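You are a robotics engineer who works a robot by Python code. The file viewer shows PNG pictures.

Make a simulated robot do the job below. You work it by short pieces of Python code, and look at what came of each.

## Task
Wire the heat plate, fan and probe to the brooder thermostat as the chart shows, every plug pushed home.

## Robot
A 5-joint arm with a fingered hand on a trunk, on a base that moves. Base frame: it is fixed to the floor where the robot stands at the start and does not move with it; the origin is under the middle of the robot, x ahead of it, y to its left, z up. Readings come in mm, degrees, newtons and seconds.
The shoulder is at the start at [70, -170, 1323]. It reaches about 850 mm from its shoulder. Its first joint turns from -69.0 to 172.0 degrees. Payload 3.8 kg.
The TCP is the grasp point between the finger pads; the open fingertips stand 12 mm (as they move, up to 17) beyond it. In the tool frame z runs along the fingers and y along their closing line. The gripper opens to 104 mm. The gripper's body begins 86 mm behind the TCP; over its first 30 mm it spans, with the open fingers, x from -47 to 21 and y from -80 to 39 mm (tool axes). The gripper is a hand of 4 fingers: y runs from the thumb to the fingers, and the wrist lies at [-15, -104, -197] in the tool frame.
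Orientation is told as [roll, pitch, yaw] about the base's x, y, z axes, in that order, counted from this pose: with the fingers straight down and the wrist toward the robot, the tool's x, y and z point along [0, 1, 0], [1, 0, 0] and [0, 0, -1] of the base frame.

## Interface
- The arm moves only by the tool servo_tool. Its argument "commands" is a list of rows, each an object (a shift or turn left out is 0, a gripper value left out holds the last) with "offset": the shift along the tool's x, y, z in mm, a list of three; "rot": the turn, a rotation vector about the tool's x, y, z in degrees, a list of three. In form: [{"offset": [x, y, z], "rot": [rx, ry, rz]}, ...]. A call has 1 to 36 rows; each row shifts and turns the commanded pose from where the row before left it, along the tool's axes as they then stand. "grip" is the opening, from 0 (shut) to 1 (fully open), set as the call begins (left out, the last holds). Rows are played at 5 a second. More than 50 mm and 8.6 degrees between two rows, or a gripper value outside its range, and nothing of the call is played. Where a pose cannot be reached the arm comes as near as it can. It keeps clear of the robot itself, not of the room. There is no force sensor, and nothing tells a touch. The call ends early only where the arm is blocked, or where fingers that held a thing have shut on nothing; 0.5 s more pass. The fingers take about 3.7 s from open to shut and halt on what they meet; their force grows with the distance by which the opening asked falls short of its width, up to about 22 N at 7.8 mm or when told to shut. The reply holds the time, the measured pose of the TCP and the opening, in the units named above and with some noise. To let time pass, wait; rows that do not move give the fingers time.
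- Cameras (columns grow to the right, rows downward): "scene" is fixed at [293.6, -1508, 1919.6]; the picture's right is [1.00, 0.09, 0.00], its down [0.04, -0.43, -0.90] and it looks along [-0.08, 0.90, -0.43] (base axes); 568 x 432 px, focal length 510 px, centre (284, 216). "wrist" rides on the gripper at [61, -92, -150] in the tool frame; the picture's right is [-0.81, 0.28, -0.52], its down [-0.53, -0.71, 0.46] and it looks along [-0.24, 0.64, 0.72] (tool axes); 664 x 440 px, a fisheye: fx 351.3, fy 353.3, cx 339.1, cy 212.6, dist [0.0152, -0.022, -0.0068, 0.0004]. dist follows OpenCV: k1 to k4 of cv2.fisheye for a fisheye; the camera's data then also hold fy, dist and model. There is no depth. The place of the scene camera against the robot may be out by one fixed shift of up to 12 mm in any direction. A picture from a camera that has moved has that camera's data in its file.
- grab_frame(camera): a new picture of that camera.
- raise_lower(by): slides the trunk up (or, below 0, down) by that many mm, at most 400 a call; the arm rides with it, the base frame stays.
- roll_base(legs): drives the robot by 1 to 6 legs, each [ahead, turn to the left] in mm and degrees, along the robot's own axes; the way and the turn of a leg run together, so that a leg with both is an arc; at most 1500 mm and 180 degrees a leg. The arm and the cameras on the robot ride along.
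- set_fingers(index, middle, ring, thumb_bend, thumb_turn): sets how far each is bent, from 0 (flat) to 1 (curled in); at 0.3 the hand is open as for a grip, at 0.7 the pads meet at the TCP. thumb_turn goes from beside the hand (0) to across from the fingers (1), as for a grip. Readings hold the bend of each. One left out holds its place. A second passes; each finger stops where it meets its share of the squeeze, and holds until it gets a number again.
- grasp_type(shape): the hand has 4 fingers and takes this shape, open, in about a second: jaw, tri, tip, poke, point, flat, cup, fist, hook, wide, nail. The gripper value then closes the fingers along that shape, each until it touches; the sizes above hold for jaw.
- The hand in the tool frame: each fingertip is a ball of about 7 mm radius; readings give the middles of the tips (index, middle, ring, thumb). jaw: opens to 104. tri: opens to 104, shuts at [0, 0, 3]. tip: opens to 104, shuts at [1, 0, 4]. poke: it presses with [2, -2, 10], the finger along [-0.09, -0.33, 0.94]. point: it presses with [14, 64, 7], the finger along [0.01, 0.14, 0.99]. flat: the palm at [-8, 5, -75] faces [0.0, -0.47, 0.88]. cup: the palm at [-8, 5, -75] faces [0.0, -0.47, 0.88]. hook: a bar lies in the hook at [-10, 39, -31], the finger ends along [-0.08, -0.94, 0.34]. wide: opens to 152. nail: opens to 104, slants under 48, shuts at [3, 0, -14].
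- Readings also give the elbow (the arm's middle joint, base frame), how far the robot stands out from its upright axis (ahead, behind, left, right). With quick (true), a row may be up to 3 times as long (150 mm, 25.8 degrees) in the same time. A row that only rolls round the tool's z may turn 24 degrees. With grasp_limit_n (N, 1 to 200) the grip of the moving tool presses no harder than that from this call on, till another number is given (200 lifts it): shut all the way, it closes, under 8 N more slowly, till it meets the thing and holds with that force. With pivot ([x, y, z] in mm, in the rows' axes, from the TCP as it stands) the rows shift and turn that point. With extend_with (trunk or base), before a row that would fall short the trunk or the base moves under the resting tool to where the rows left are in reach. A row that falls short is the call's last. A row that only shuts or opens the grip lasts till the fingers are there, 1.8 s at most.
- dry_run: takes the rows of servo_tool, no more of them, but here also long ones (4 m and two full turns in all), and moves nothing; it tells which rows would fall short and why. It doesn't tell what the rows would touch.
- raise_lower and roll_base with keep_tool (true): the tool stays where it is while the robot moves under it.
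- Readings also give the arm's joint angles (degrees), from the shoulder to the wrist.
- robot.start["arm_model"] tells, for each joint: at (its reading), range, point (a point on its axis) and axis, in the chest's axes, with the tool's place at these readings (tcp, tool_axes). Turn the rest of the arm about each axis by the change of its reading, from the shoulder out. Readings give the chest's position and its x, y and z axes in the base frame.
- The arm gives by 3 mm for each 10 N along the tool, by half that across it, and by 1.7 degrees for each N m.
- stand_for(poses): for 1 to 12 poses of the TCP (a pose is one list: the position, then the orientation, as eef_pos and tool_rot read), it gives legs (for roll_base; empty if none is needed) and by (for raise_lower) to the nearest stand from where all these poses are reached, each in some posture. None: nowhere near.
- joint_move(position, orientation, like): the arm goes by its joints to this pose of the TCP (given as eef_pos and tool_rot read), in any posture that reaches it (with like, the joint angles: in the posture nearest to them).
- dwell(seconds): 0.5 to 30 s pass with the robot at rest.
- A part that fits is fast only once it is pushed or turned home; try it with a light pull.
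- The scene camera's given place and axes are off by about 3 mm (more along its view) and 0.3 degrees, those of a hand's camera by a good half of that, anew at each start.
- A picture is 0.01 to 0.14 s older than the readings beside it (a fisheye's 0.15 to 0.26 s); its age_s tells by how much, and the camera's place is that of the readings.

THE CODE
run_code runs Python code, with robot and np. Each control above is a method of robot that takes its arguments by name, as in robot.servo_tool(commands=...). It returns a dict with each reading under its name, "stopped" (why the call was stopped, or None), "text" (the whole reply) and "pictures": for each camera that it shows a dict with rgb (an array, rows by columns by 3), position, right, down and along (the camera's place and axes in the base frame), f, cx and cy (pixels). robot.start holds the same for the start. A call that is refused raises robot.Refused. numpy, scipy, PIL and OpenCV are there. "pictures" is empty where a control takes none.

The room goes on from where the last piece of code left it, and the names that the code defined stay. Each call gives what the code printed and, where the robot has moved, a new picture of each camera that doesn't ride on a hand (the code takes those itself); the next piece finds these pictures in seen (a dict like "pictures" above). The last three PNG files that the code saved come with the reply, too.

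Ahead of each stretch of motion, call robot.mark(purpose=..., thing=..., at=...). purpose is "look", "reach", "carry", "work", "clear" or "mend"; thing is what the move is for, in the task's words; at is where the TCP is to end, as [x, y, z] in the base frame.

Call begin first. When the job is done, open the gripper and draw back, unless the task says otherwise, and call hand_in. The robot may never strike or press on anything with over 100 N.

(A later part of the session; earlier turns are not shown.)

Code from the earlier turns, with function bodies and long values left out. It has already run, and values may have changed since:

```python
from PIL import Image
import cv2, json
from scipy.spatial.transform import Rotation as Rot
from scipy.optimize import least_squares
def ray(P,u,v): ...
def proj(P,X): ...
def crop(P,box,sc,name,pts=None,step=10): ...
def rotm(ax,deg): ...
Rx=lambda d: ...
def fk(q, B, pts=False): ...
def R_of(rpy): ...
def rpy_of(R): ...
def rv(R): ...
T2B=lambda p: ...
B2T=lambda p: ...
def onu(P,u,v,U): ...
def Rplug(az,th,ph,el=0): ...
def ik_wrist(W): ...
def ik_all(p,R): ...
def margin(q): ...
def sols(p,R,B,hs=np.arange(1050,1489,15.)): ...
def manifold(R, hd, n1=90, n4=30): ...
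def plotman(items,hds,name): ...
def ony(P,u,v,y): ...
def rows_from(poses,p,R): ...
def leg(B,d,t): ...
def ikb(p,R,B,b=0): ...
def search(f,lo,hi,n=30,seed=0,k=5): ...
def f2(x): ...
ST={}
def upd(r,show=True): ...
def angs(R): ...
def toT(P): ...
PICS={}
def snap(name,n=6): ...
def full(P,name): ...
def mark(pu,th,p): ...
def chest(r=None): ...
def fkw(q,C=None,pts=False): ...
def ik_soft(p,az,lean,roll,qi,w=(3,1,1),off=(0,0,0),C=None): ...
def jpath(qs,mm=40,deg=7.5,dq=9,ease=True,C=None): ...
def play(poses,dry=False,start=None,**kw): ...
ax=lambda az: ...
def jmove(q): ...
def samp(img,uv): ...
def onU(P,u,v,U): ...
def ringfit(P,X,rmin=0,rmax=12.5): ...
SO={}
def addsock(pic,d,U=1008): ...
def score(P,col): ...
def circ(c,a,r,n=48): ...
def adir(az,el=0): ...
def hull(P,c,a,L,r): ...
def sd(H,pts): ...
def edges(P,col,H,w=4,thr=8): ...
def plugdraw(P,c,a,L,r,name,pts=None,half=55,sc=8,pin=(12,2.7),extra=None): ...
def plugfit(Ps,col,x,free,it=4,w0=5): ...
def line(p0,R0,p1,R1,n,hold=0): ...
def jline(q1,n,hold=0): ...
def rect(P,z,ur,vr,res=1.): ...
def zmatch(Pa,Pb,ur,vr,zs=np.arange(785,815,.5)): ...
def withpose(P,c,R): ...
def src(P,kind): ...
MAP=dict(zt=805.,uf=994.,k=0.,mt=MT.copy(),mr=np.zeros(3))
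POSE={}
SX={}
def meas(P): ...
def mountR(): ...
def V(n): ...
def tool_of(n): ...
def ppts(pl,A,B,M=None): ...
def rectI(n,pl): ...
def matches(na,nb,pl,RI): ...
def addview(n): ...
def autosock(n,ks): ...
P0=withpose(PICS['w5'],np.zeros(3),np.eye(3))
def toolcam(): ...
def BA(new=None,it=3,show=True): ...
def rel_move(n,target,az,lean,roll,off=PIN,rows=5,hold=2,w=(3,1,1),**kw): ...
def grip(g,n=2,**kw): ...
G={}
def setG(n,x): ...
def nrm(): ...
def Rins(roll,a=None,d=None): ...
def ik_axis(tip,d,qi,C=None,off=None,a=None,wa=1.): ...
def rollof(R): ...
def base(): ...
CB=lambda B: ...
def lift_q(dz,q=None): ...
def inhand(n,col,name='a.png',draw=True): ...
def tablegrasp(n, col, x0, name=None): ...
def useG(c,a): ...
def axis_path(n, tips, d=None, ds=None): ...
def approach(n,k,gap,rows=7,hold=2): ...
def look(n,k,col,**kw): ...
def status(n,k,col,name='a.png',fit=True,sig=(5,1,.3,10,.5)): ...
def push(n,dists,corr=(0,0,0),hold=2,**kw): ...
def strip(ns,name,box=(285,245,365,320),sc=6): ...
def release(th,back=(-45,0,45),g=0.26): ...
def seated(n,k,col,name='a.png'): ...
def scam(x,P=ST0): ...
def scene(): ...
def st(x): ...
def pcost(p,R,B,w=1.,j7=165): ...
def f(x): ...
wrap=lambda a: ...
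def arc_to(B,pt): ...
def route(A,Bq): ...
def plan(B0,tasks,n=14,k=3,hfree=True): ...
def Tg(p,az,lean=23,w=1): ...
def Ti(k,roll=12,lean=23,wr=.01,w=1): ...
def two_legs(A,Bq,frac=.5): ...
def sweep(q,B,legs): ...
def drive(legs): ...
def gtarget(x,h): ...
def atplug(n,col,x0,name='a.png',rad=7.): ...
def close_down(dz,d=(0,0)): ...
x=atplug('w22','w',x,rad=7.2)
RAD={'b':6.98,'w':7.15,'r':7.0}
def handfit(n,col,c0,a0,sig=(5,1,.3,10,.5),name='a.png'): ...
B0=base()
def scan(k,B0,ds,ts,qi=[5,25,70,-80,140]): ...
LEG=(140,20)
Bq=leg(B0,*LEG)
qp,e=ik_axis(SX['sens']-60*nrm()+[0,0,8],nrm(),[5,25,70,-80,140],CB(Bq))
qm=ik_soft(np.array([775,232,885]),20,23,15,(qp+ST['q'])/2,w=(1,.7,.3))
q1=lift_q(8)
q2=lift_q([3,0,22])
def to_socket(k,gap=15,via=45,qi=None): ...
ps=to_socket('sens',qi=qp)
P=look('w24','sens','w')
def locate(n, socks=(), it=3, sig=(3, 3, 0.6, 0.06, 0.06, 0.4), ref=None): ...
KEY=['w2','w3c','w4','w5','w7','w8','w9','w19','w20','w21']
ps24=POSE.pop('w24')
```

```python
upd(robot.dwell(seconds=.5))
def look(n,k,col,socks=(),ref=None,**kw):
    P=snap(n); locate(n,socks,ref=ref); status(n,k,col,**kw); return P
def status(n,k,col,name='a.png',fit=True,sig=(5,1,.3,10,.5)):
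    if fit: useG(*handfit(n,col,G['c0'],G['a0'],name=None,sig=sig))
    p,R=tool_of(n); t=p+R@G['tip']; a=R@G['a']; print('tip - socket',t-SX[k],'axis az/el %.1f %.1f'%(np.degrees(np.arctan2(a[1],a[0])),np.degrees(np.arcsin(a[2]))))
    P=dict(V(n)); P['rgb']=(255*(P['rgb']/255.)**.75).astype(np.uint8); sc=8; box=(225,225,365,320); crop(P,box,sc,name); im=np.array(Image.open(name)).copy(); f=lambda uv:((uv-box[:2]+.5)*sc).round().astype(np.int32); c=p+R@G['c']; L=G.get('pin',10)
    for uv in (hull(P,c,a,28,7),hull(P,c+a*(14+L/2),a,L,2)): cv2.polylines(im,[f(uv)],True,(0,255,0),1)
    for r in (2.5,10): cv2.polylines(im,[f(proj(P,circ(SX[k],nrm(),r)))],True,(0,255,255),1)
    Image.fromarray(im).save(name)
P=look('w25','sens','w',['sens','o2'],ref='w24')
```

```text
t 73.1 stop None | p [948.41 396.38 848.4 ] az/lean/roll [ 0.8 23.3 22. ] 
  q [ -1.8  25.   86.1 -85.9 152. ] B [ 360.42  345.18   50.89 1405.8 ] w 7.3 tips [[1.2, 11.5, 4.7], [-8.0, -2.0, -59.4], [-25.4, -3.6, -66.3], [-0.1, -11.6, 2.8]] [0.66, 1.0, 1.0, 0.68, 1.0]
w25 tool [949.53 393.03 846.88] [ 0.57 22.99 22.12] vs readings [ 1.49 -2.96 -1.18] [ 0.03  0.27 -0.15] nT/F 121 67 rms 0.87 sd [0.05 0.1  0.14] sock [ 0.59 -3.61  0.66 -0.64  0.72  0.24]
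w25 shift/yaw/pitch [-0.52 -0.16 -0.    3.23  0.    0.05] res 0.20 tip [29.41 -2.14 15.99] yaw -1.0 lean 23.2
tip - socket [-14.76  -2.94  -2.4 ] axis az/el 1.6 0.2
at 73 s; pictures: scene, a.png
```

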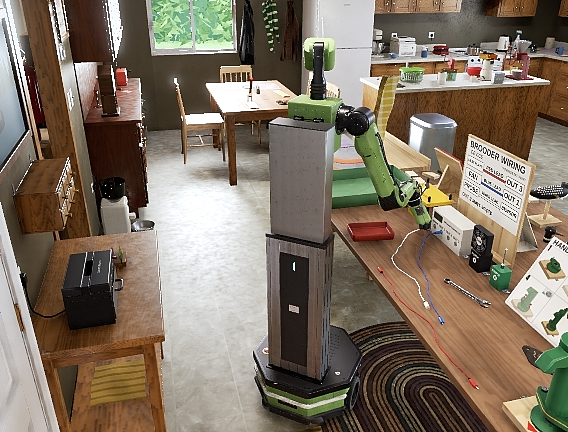

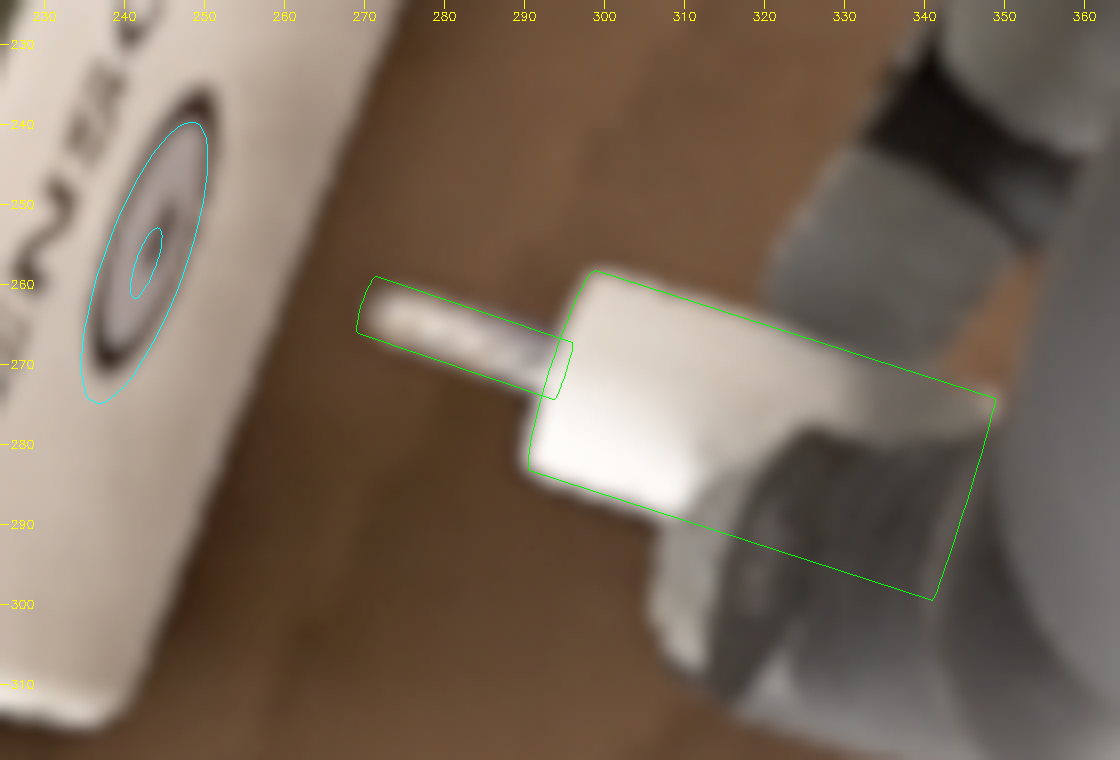

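```python
POSE.pop('w25'); locate('w25',['sens','o2'],it=5,sig=(1,1,.6,.06,.06,.1)); status('w25','sens','w')
print(plugfit([V('w25'),V('w19'),V('w20')],'b',np.r_[SX['o1']-14*nrm(),0.4,0,28,6.95],[0,1,2,3,4],w0=3)[0]-np.r_[SX['o1']-14*nrm(),0.4,0,28,6.95])
seated('w20','o1','b','b.png');
```

```text
w25 tool [949.01 395.13 848.27] [ 0.8  23.28 22.07] vs readings [ 0.96 -0.85  0.21] [-0.01  0.01 -0.03] nT/F 124 121 rms 0.44 sd [0.03 0.06 0.09] sock [-0.07  0.1  -0.03  0.13 -0.14 -0.05]
w25 shift/yaw/pitch [-0.52 -0.16 -0.    3.23  0.    0.05] res 0.20 tip [29.41 -2.14 15.99] yaw -1.0 lean 23.2
tip - socket [-15.28  -0.77  -0.86] axis az/el 1.7 0.4
[-1.23  1.13 -0.58 -2.57  2.76  0.    0.  ]
o1 offset from flush [ 1.52  0.84  0.   -2.01] 0.15837314053374463
at 73 s; pictures: a.png, b.png
```

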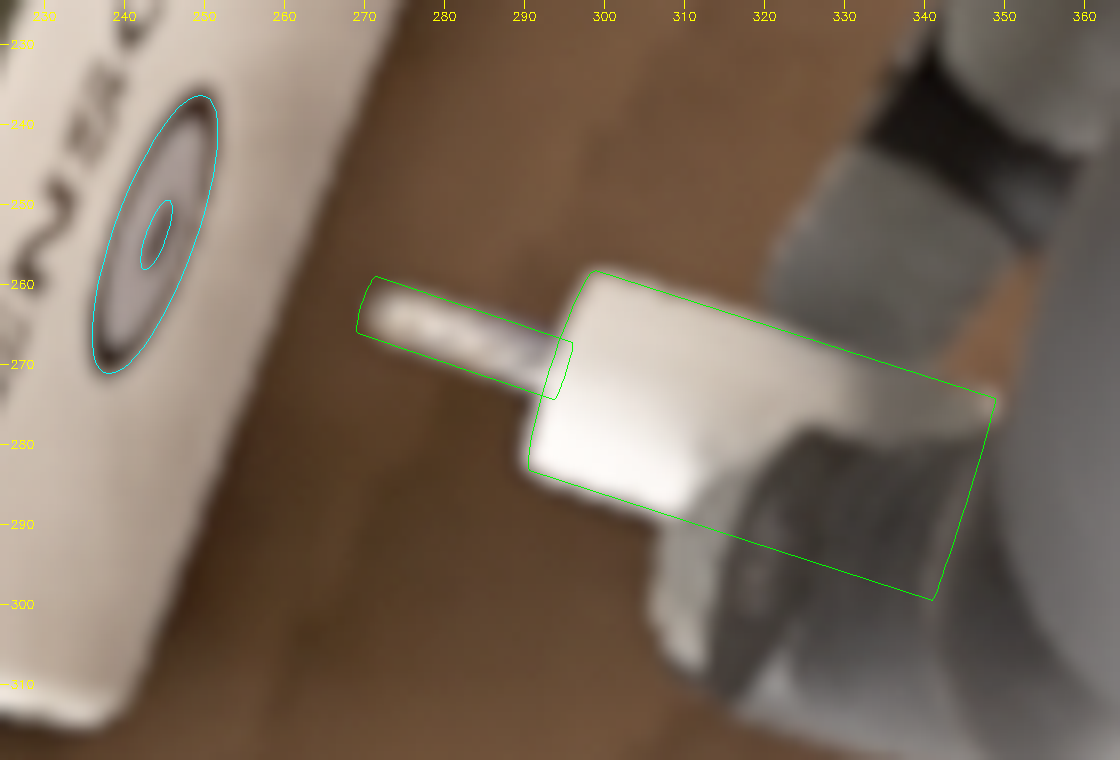

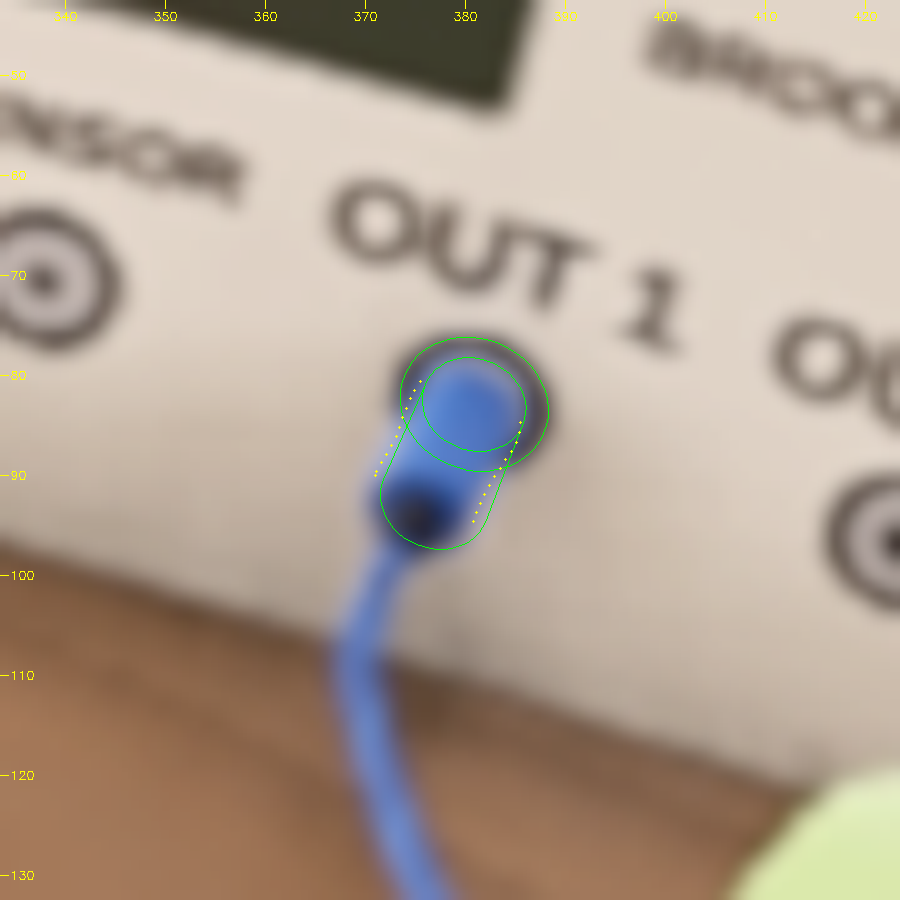

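```python
POSE.pop('w24'); SO['sens']['w25']=ringfit(V('w25'),SX['sens'],rmax=11.5); KEY.append('w25')
def look(n,k,col,socks=(),**kw):
    P=snap(n); locate(n,socks,it=5,sig=(1,1,.6,.06,.06,.1)); status(n,k,col,**kw); return P
def advance(n,k,depths,bias=(0,0,0),hold=3,gain=1.,first=1.):
    p,R=tool_of(n); t0=p+R@G['tip']; e=t0-SX[k]; d0=e@nrm(); lat=(e-d0*nrm())*gain-np.array(bias)
    ps,s0=axis_path(n,[t0-lat*(first if i==0 else 1)+(x-d0)*nrm() for i,x in enumerate(depths)],d=R@G['a']); return play(ps+[ps[-1]]*hold,start=s0)
mark('work','white lead plug into SENSOR',SX['sens']-nrm()*18)
advance('w25','sens',[-11,-7,-4,-2],first=.5)
P=look('w26','sens','w',['sens'])
```

```text
q end [  0.33  25.42  83.33 -85.48 150.9 ] roll 21.5
t 74.6 stop None | p [960.1  395.55 849.4 ] az/lean/roll [ 0.9 23.4 21.5] 
  q [  0.2  25.5  83.7 -85.7 151. ] B [ 360.42  345.18   50.89 1405.8 ] w 7.3 tips [[1.2, 11.5, 4.7], [-8.0, -2.0, -59.4], [-25.4, -3.6, -66.3], [-0.1, -11.6, 2.8]] [0.66, 1.0, 1.0, 0.68, 1.0]
  err [-0.8  -0.75  0.56] [-0.   -0.06  0.01]
w26 tool [961.6  395.83 849.98] [ 0.81 23.35 21.49] vs readings [ 0.7  -0.02  0.41] [-0.02  0.03 -0.07] nT/F 169 101 rms 0.39 sd [0.03 0.06 0.09] sock [-0.08  0.02 -0.02]
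w26 shift/yaw/pitch [-0.45  0.36 -0.03  0.82 -0.02  0.05] res 0.28 tip [29.47 -2.94 16.  ] yaw -3.4 lean 23.2
tip - socket [-2.63  0.64  1.16] axis az/el 4.0 1.4
at 75 s; pictures: scene, a.png
```

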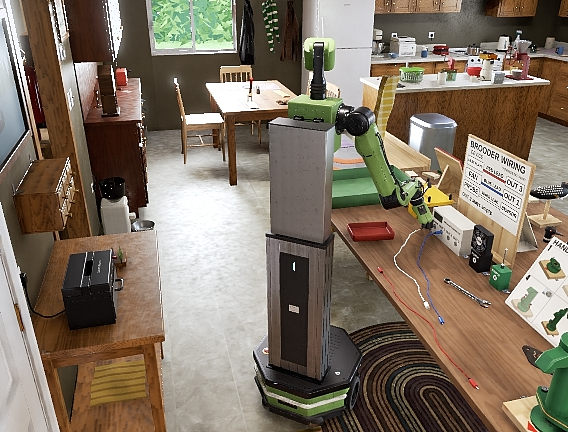

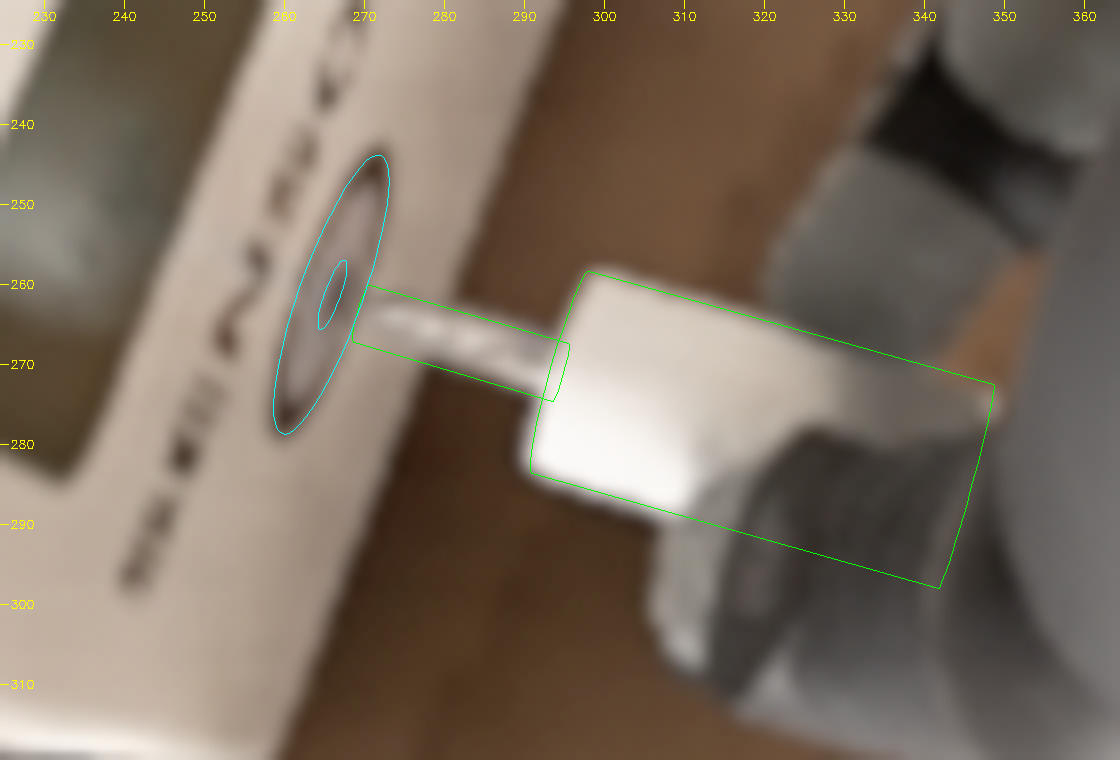

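```python
useG(*handfit('w25','w',G['c0'],G['a0'],name=None)); status('w26','sens','w',fit=False)
advance('w26','sens',[-2,-.5,1.5,3.5,6],gain=.8)
P=look('w27','sens','w')
```

```text
w25 shift/yaw/pitch [-0.52 -0.16 -0.    3.23  0.    0.05] res 0.20 tip [29.41 -2.14 15.99] yaw -1.0 lean 23.2
tip - socket [-2.68 -0.1   0.86] axis az/el 1.7 0.5
q end [  1.58  25.74  81.6  -85.05 150.3 ] roll 21.2
t 76.6 stop None | p [969.91 395.7  848.3 ] az/lean/roll [ 0.9 23.3 21. ] 
  q [  1.6  25.7  81.4 -85.3 150.1] B [ 362.22  345.18   50.88 1406.8 ] w 6.2 tips [[1.2, 11.5, 4.7], [-8.0, -2.0, -59.4], [-25.4, -3.6, -66.3], [-1.1, -9.6, 3.1]] [0.66, 1.0, 1.0, 0.68, 1.0]
  err [ 0.53 -0.45 -1.17] [-0.18  0.13  0.08]
w27 tool [969.21 394.95 849.23] [ 0.68 23.17 20.95] vs readings [-0.49 -0.52  0.17] [ 0.03  0.04 -0.11] nT/F 172 61 rms 0.37 sd [0.03 0.09 0.11] sock []
w27 shift/yaw/pitch [-1.33  0.22 -0.02  0.04  0.01  0.08] res 0.18 tip [28.63 -3.43 15.63] yaw -4.2 lean 23.2
tip - socket [4.05 0.15 0.46] axis az/el 4.6 1.5
at 77 s; pictures: scene, a.png
```

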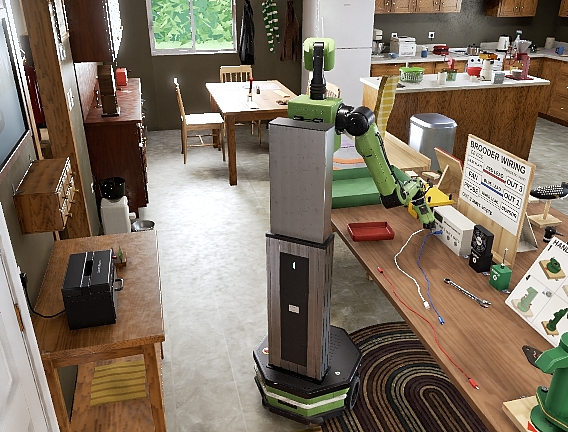

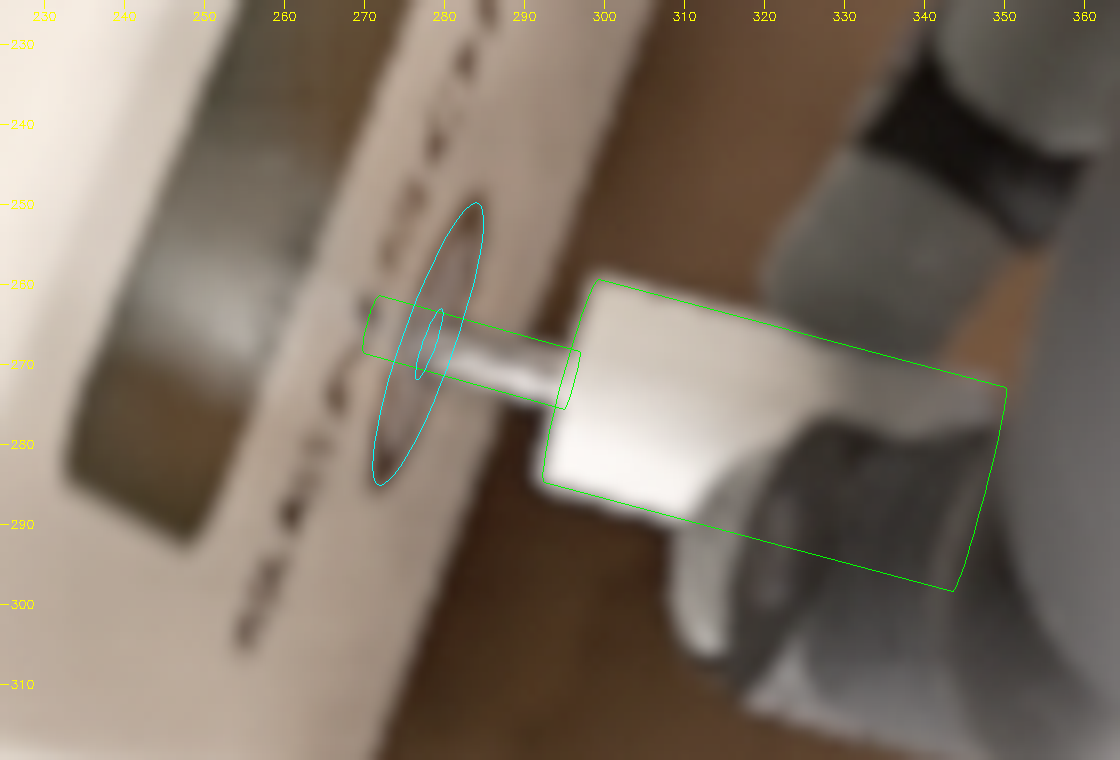

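```python
push('w27',[2,4.5,7,9.5,12,14,15.5],corr=(0,1.2,0),hold=2)
P=look('w28','sens','w')
```

```text
q end [  4.17  26.08  77.7  -84.17 148.84] roll 20.5
t 78.5 stop None | p [977.02 395.74 849.9 ] az/lean/roll [ 0.3 23.  20.6] 
  q [  3.5  25.9  78.9 -84.9 149.5] B [ 358.45  344.71   50.87 1406.4 ] w 6.1 tips [[1.2, 11.5, 4.7], [-8.0, -2.0, -59.4], [-25.4, -3.6, -66.3], [-5.1, -9.1, 2.2]] [0.66, 1.0, 1.0, 0.67, 1.0]
  err [-8.86 -0.29  0.3 ] [ 0.14  0.13 -0.39]
w28 tool [976.3  395.66 850.38] [ 0.31 23.02 20.58] vs readings [-1.15 -0.12 -0.24] [-0.03  0.07 -0.02] nT/F 165 14 rms 0.38 sd [0.03 0.12 0.13] sock []
w28 shift/yaw/pitch [-0.48  0.22 -0.02  1.16  0.    0.09] res 0.46 tip [29.44 -2.9  15.98] yaw -3.1 lean 23.2
tip - socket [12.05  0.17  1.31] axis az/el 3.3 0.9
at 79 s; pictures: scene, a.png
```

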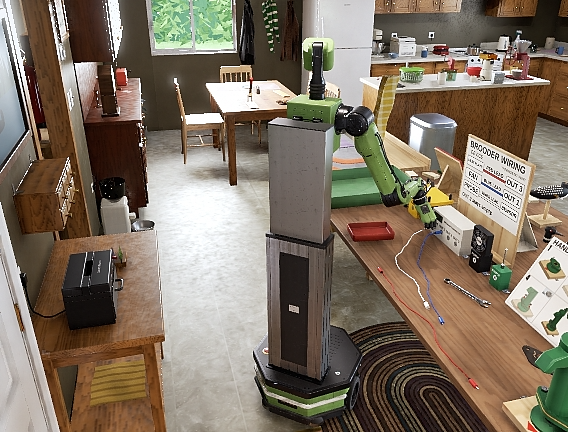

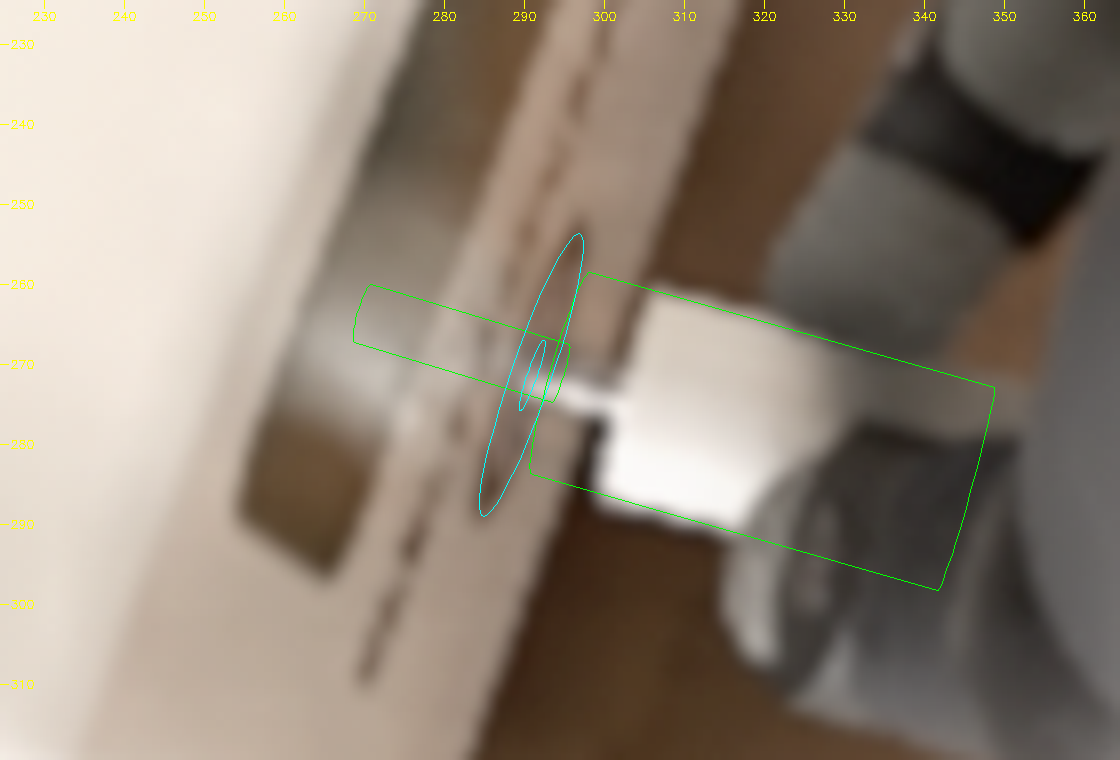

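```python
def sockfit(n,k,col,name='a.png',gap0=None):
    # plug with its pin through the hole: gap, az, el (prior), small offsets
    P=V(n); S=score(P,col); best=None
    def m(x): a=adir(x[1],x[2]); return SX[k]+[0,x[3],0]-a*(x[0]+14),a
    for g0 in ([gap0] if gap0 is not None else np.arange(0,12,2.)):
        x=np.array([g0,1.,0,0,0])
        for it in range(4):
            c,a=m(x); E=edges(P,col,hull(P,c,a,28,RAD[col]),w=3.5 if it<2 else 2.2,thr=6)
            f0,f1=proj(P,c+14*a),proj(P,c-14*a); L=np.linalg.norm(f1-f0); e1=(f1-f0)/L; e2=np.array([-e1[1],e1[0]]); s=(E-f0)@e1/L*28; t=(E-f0)@e2/L*28
            fr=(s<1)&(np.abs(t)>2.5)&(np.abs(t)<6.2); keep=fr|((t<-4)&(s>1.5)&((s<10)|((s>22)&(s<26))))|((t>4)&(s>1.5)&(s<7)); E=E[keep]
            r=least_squares(lambda x:np.r_[sd(hull(P,*m(x),28+2*(RAD[col]-7),RAD[col]+x[4]),E)/.6,x[2]/.5,x[3]/.5,x[4]/.15],x,loss='soft_l1'); x=r.x
        sc=(np.abs(r.fun[:-3])<.8)@(1+2*fr[keep])
        if best is None or sc>best[0]: best=(sc,x,E)
    sc,x,E=best; c,a=m(x); print(n,k,'gap %.1f az %.1f lateral %.2f'%(x[0],x[1],x[3]))
    Pd=dict(P); Pd['rgb']=(255*(P['rgb']/255.)**.8).astype(np.uint8); plugdraw(Pd,c,a,28,7,name,E,pin=(max(x[0],.1),2),extra=[proj(P,circ(SX[k],nrm(),10))],half=50,sc=9); return x
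sockfit('w27','sens','w'); sockfit('w28','sens','w')
```

```text
w27 sens gap 10.2 az 4.6 lateral -0.19
w28 sens gap 6.8 az 4.9 lateral -0.38
at 79 s; pictures: a.png
```

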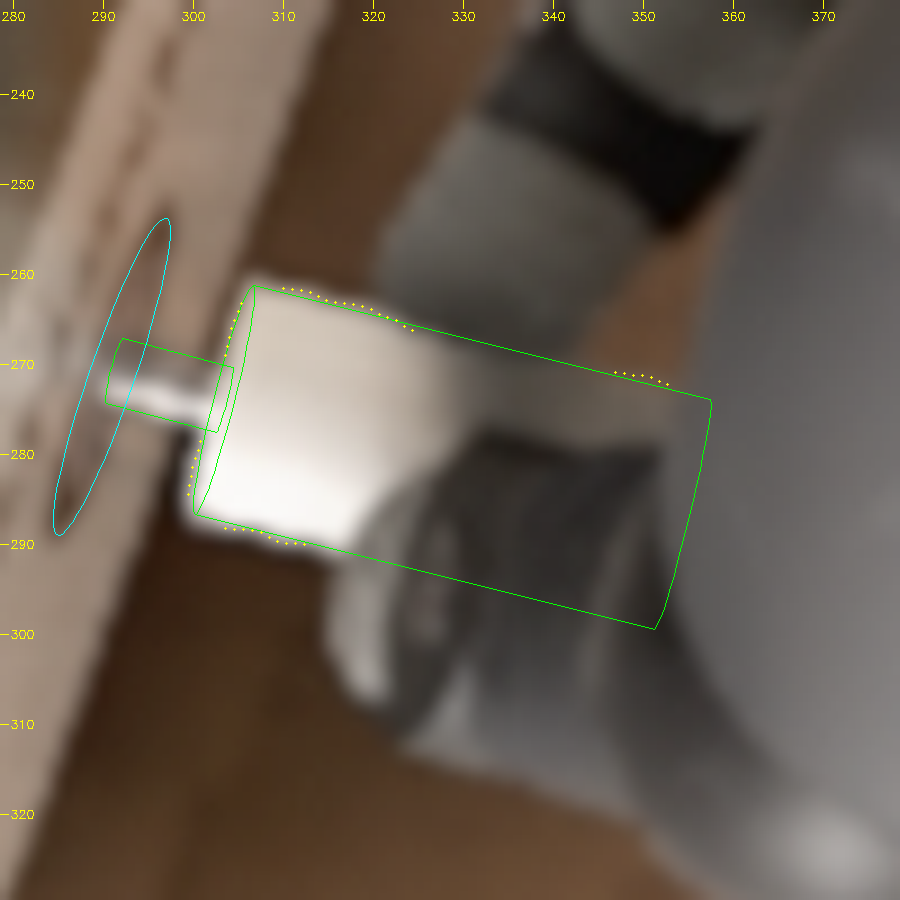

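```python
def shift(n,ds,hold=3,**kw):
    p,R=tool_of(n); t0=p+R@G['tip']
    ps,s0=axis_path(n,[t0+np.array(d,float) for d in ds],d=R@G['a']); return play(ps+[ps[-1]]*hold,start=s0,**kw)
def look2(n,k,col):
    P=snap(n); locate(n,(),it=5,sig=(1,1,.6,.06,.06,.1)); return sockfit(n,k,col)
shift('w28',[(0,1.5,-.5),(.7,2.8,-1),(1.5,2.8,-1)],hold=2)
look2('w29','sens','w');
```

```text
q end [  3.99  25.71  78.21 -84.46 149.39] roll 20.9
t 79.6 stop None | p [978.86 397.64 849.4 ] az/lean/roll [ 0.2 22.9 20.4] 
  q [  4.   25.8  78.1 -84.9 149.3] B [ 357.27  344.38   50.87 1405.5 ] w 6.1 tips [[1.2, 11.5, 4.7], [-8.0, -2.0, -59.4], [-25.4, -3.6, -66.3], [-6.3, -9.2, 0.5]] [0.66, 1.0, 1.0, 0.67, 1.0]
  err [-0.91 -0.84 -0.8 ] [-0.5   0.25 -0.08]
w29 tool [978.12 396.09 850.34] [ 0.08 22.89 20.56] vs readings [-0.31 -0.94  0.52] [ 0.09  0.02 -0.07] nT/F 163 5 rms 0.33 sd [0.03 0.14 0.13] sock []
w29 sens gap 6.7 az 4.7 lateral -0.23
at 80 s; pictures: scene, a.png
```

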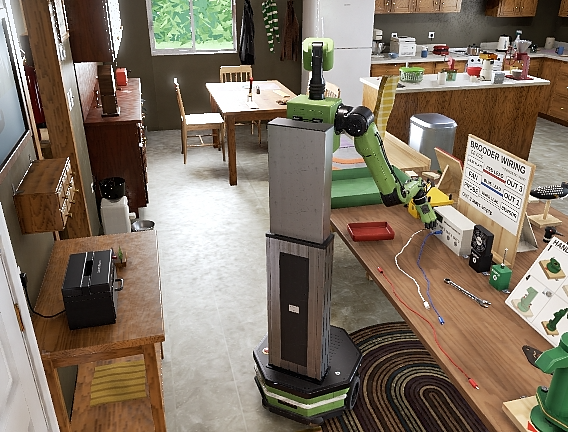

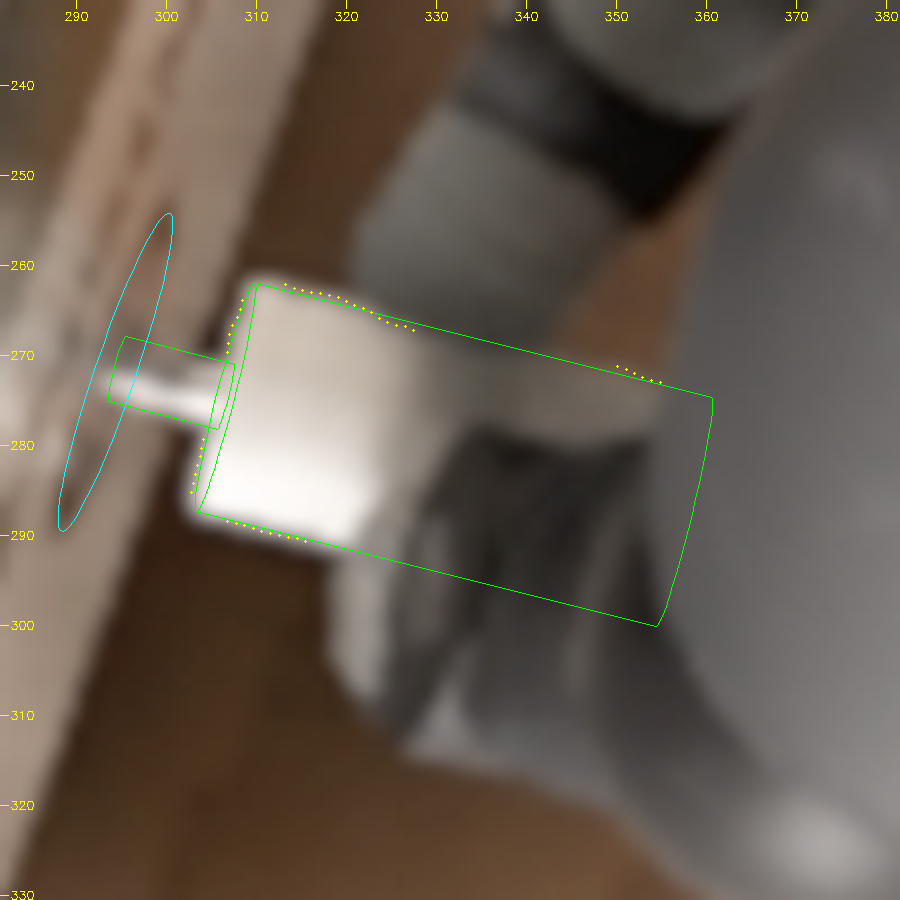

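```python
def twist(n,steps,hold=2,pv=np.array([-1.,0,3]),**kw):
    # steps: (du,dv,dz,yaw about tool z in plug-az sense)
    s=PICS[n]['st']; C=chest(s['r']); q=s['q']; pf,Rf=fkw(q,C); a=G['a']; up=-(Rf[:,2]-(Rf[:,2]@(Rf@a))*(Rf@a)); up/=np.linalg.norm(up); ps=[]
    for st_ in steps:
        q,e=ik_axis(pf+Rf@pv+np.array(st_[:3],float),rotm(up,st_[3])@Rf@a,q,C,off=pv); assert e<.2; ps.append(fkw(q,C))
    print('q end',q); return play(ps+[ps[-1]]*hold,start=(pf,Rf),**kw)
twist('w29',[(0,1.2,0,-2),(0,2.4,0,-4),(0,3.5,0,-6)])
look2('w30','sens','w');
```

```text
q end [  7.45  24.77  74.74 -88.68 152.34]
t 80.8 stop None | p [978.42 398.22 849.6 ] az/lean/roll [-6.4 20.8 19.7] 
  q [  7.4  24.9  74.8 -88.8 152.4] B [ 358.46  343.22   50.87 1407.1 ] w 6.3 tips [[0.5, 12.7, 3.9], [-8.0, -2.0, -59.4], [-25.4, -3.6, -66.3], [-6.2, -8.2, 1.3]] [0.65, 1.0, 1.0, 0.67, 1.0]
  err [-0.08 -1.19  0.12] [-0.05  0.06 -0.12]
w30 tool [978.68 397.59 850.13] [-6.48 20.83 19.67] vs readings [-0.34 -0.05 -0.42] [ 0.01  0.01 -0.13] nT/F 169 0 rms 0.31 sd [0.08 0.14 0.15] sock []
w30 sens gap 6.8 az 2.4 lateral 0.03
at 81 s; pictures: scene, a.png
```

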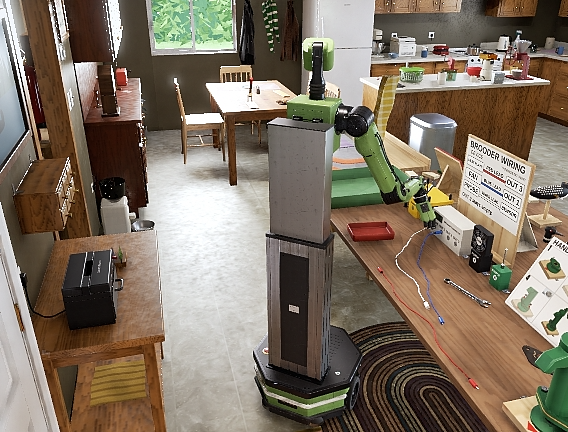

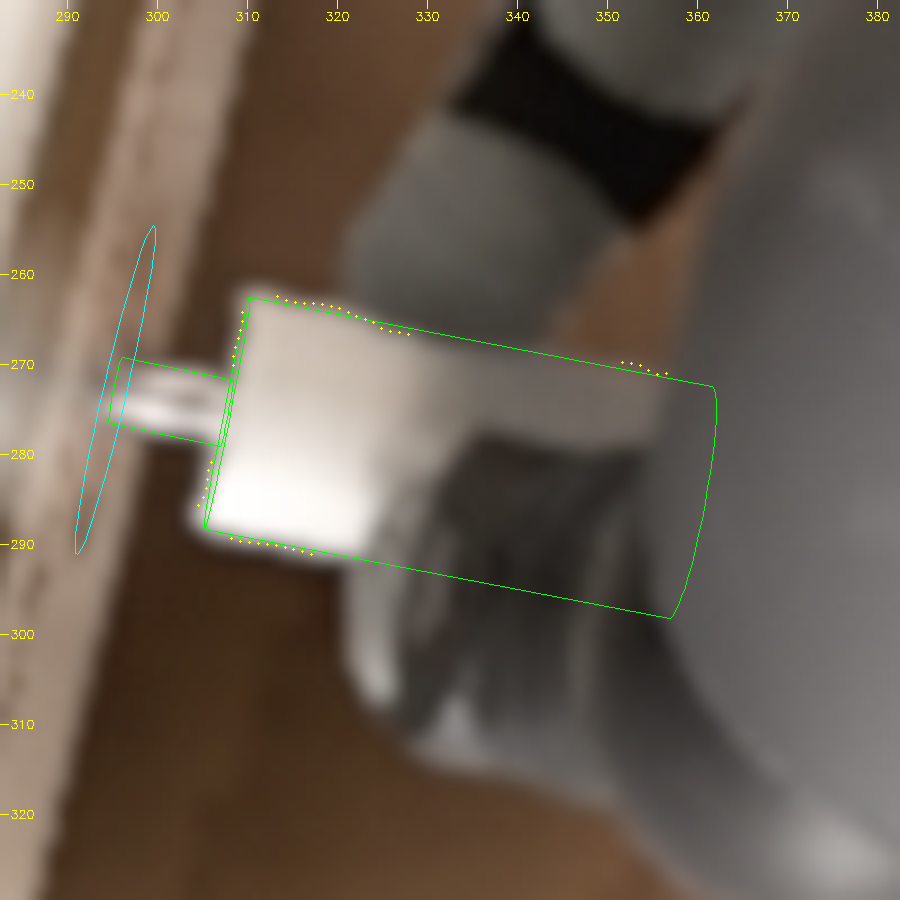

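```python
twist('w30',[(0,1.5,0,0),(1.5,2.2,0,0),(3,2.2,0,0)])
look2('w31','sens','w');
```

```text
q end [  8.06  24.85  73.95 -88.43 152.19]
t 81.9 stop None | p [979.26 398.77 849.8 ] az/lean/roll [-6.5 20.7 19.7] 
  q [  8.   24.7  73.9 -88.7 152.1] B [ 355.88  344.34   50.87 1407.5 ] w 6.4 tips [[-0.1, 12.8, 3.8], [-8.0, -2.0, -59.4], [-25.4, -3.6, -66.3], [-7.2, -7.0, 0.6]] [0.64, 1.0, 1.0, 0.68, 1.0]
  err [-3.69 -0.56 -1.58] [-0.1   0.18 -0.08]
w31 tool [979.38 398.72 849.92] [-6.54 20.61 19.63] vs readings [ 0.42 -0.98 -0.37] [-0.06  0.02 -0.08] nT/F 169 0 rms 0.30 sd [0.08 0.14 0.15] sock []
w31 sens gap 6.5 az 1.7 lateral 0.16
at 82 s; pictures: scene, a.png
```

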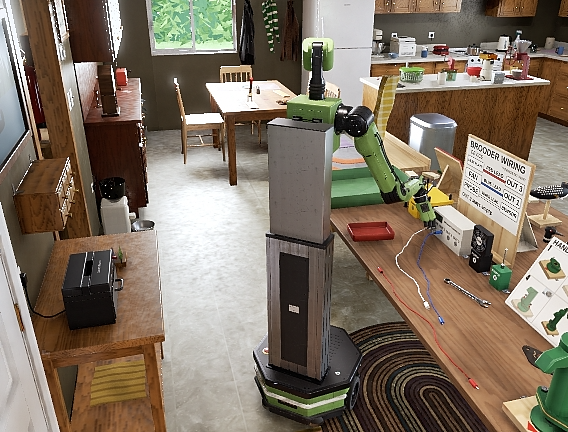

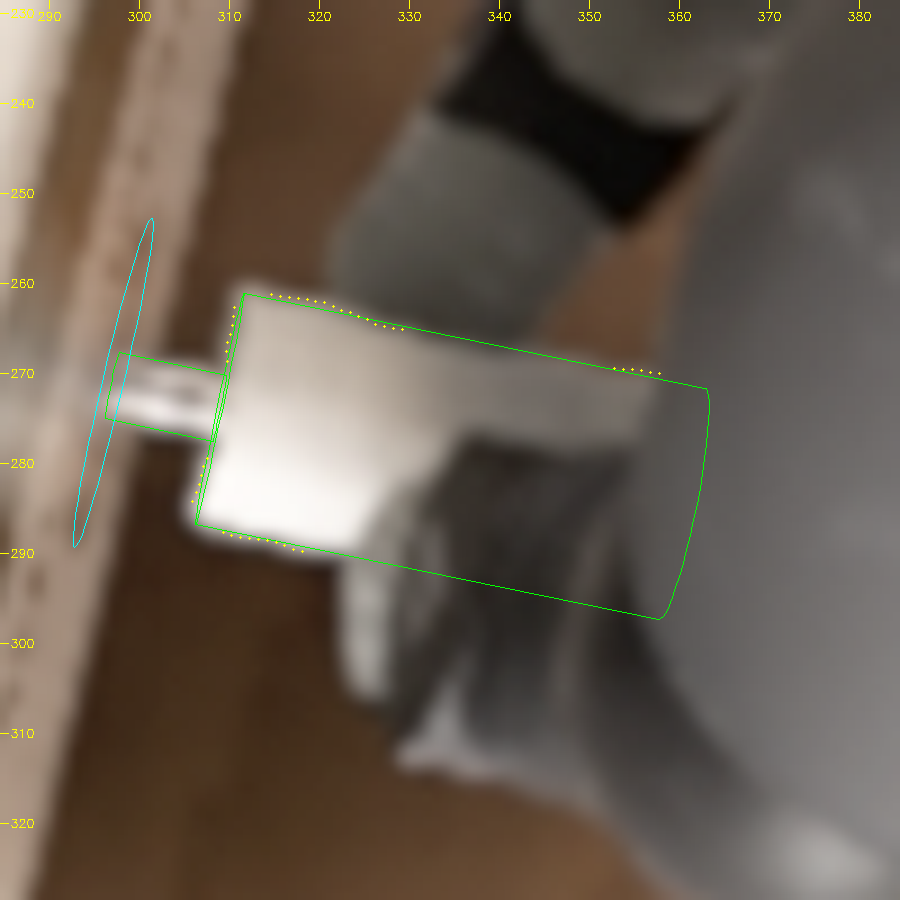

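```python
for n in ('w26','w27','w28','w29','w30','w31'):
    p,R=tool_of(n); T=(p+PICS[n]['st']['tips']@R.T-SX['sens'])[[0,3]]; print(n,T[0],T[1],'mid',T.mean(0))
for n in ('w11','w12','w13','w14','w15','w16','w17'):
    POSE[n]=PICS[n]['pose']; p,R=tool_of(n); POSE.pop(n); T=(p+PICS[n]['st']['tips']@R.T-SX['o1'])[[0,3]]; print(n,T[0],T[1],'mid',T.mean(0))
full(PICS['w31'],'b.png'); seated('w31','o1','b','c.png');
```

```text
w26 [-32.88 -12.93  -4.9 ] [-35.12   8.09   4.71] mid [-34.    -2.42  -0.09]
w27 [-25.3  -13.88  -5.57] [-28.28   5.58   2.5 ] mid [-26.79  -4.15  -1.54]
w28 [-18.28 -13.24  -4.37] [-25.16   6.07   2.72] mid [-21.72  -3.59  -0.82]
w29 [-16.5  -12.82  -4.41] [-25.07   6.21   3.76] mid [-20.79  -3.3   -0.33]
w30 [-18.26 -12.85  -4.5 ] [-23.19   7.5    2.58] mid [-20.73  -2.67  -0.96]
w31 [-18.19 -11.71  -4.85] [-23.81   7.54   2.26] mid [-21.    -2.08  -1.3 ]
w11 [-30.52 -10.93  -6.23] [-29.24   8.17   4.97] mid [-29.88  -1.38  -0.63]
w12 [-25.03 -11.14  -6.03] [-25.21   7.91   4.23] mid [-25.12  -1.61  -0.9 ]
w13 [-22.84 -12.01  -5.27] [-23.75   6.96   5.45] mid [-23.3   -2.52   0.09]
w14 [-20.66 -12.23  -5.16] [-20.7    5.34   3.56] mid [-20.68  -3.45  -0.8 ]
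w15 [-14.05  -9.84  -3.33] [-15.97   7.68   5.39] mid [-15.01  -1.08   1.03]
w16 [-11.8  -10.68  -3.28] [-16.06   6.72   6.38] mid [-13.93  -1.98   1.55]
w17 [-13.39  -9.94  -3.09] [-15.81   7.02   5.71] mid [-14.6   -1.46   1.31]
o1 offset from flush [-1.72  1.47  0.   -4.15] 0.22755522039921944
at 82 s; pictures: b.png, c.png
```

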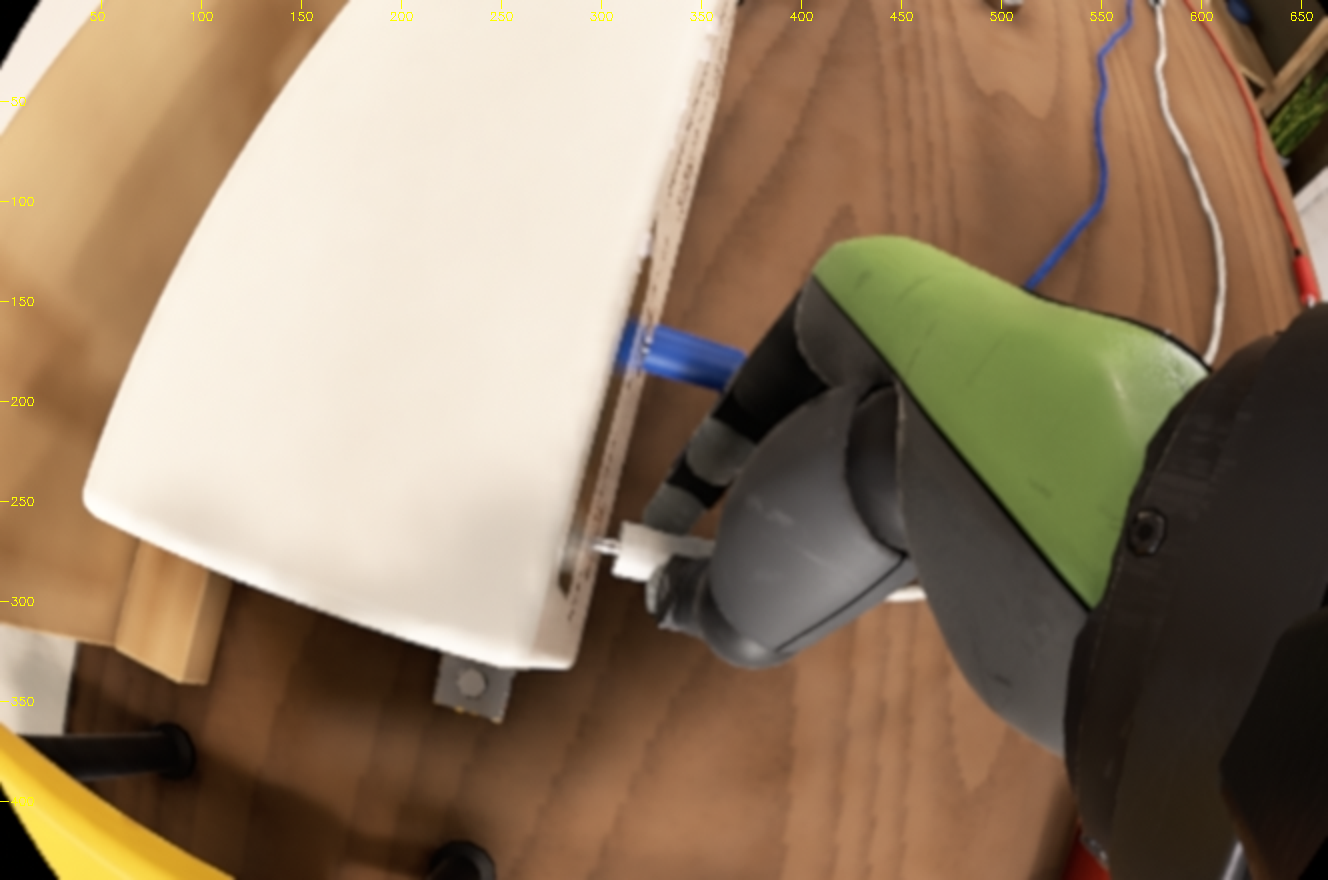

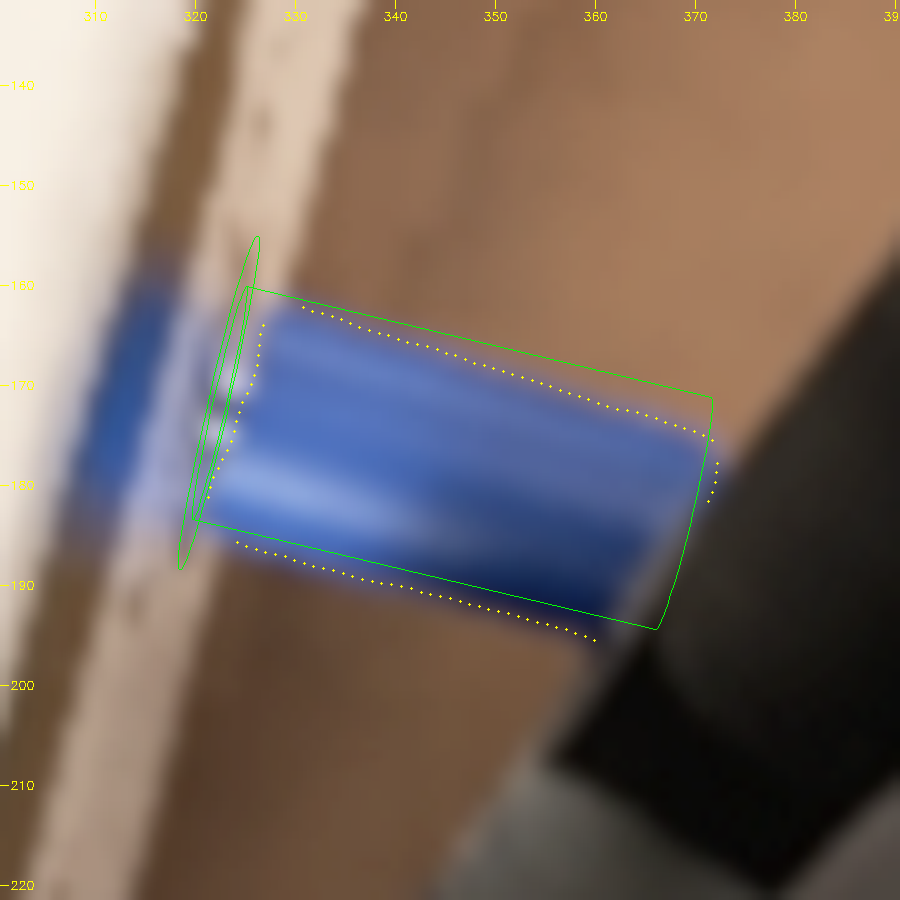

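```python
twist('w31',[(0,.8,1.3,0),(.5,1.5,2.6,0)],hold=3)
look2('w32','sens','w'); p,R=tool_of('w32'); print((p+ST['tips']@R.T-SX['sens'])[[0,3]])
```

```text
q end [  8.17  24.71  74.23 -89.19 152.03]
t 83.0 stop None | p [980.09 401.13 851.9 ] az/lean/roll [-6.4 20.5 19.5] 
  q [  8.1  24.7  74.2 -89.1 152.1] B [ 358.68  343.25   50.88 1406.4 ] w 6.5 tips [[-0.5, 14.0, 4.6], [-8.0, -2.0, -59.4], [-25.4, -3.6, -66.3], [-5.8, -6.4, 1.3]] [0.63, 1.0, 1.0, 0.68, 1.0]
  err [ 1.11 -0.76 -1.59] [-0.12  0.06  0.11]
w32 tool [979.95 400.39 851.27] [-6.6  20.51 19.63] vs readings [-0.28 -0.47 -0.16] [ 0.05  0.   -0.11] nT/F 168 0 rms 0.33 sd [0.08 0.15 0.16] sock []
w32 sens gap 5.6 az -0.5 lateral 0.25
[[-17.83 -10.84  -4.75]
 [-21.75   8.53   3.27]]
at 83 s; pictures: scene, a.png
```

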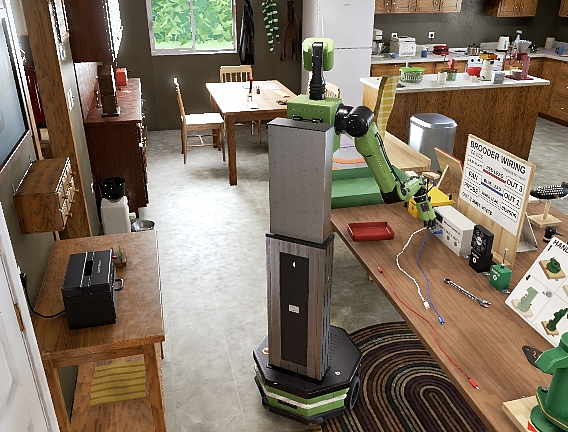

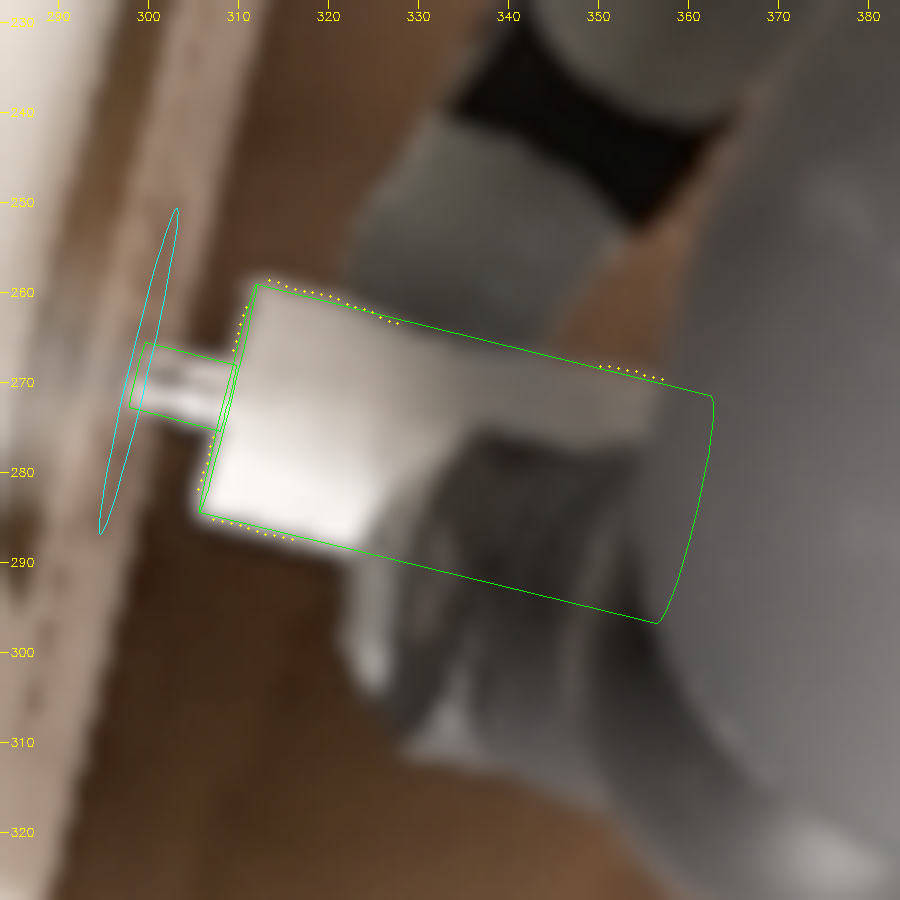

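```python
twist('w32',[(2,0,.3,0),(4,0,.5,0),(6,0,.5,0)],hold=2)
look2('w33','sens','w'); p,R=tool_of('w33'); print((p+ST['tips']@R.T-SX['sens'])[[0,3]])
```

```text
q end [  9.08  24.92  72.75 -88.64 151.6 ]
t 84.1 stop None | p [985.83 400.27 852.5 ] az/lean/roll [-6.6 20.6 19.5] 
  q [  9.1  24.9  72.9 -88.7 151.7] B [ 358.52  343.41   50.88 1406.4 ] w 6.1 tips [[-0.5, 14.0, 4.6], [-8.0, -2.0, -59.4], [-25.4, -3.6, -66.3], [-5.8, -6.4, 1.3]] [0.63, 1.0, 1.0, 0.68, 1.0]
  err [-1.11 -0.14  0.8 ] [ 0.02 -0.09 -0.1 ]
w33 tool [985.57 400.58 852.39] [-6.61 20.6  19.55] vs readings [-0.42 -0.2   0.14] [ 0.02 -0.02 -0.08] nT/F 164 0 rms 0.31 sd [0.09 0.15 0.16] sock []
w33 sens gap -1.2 az -0.0 lateral 0.33
[[-12.2  -10.67  -3.61]
 [-16.12   8.73   4.37]]
at 84 s; pictures: scene, a.png
```

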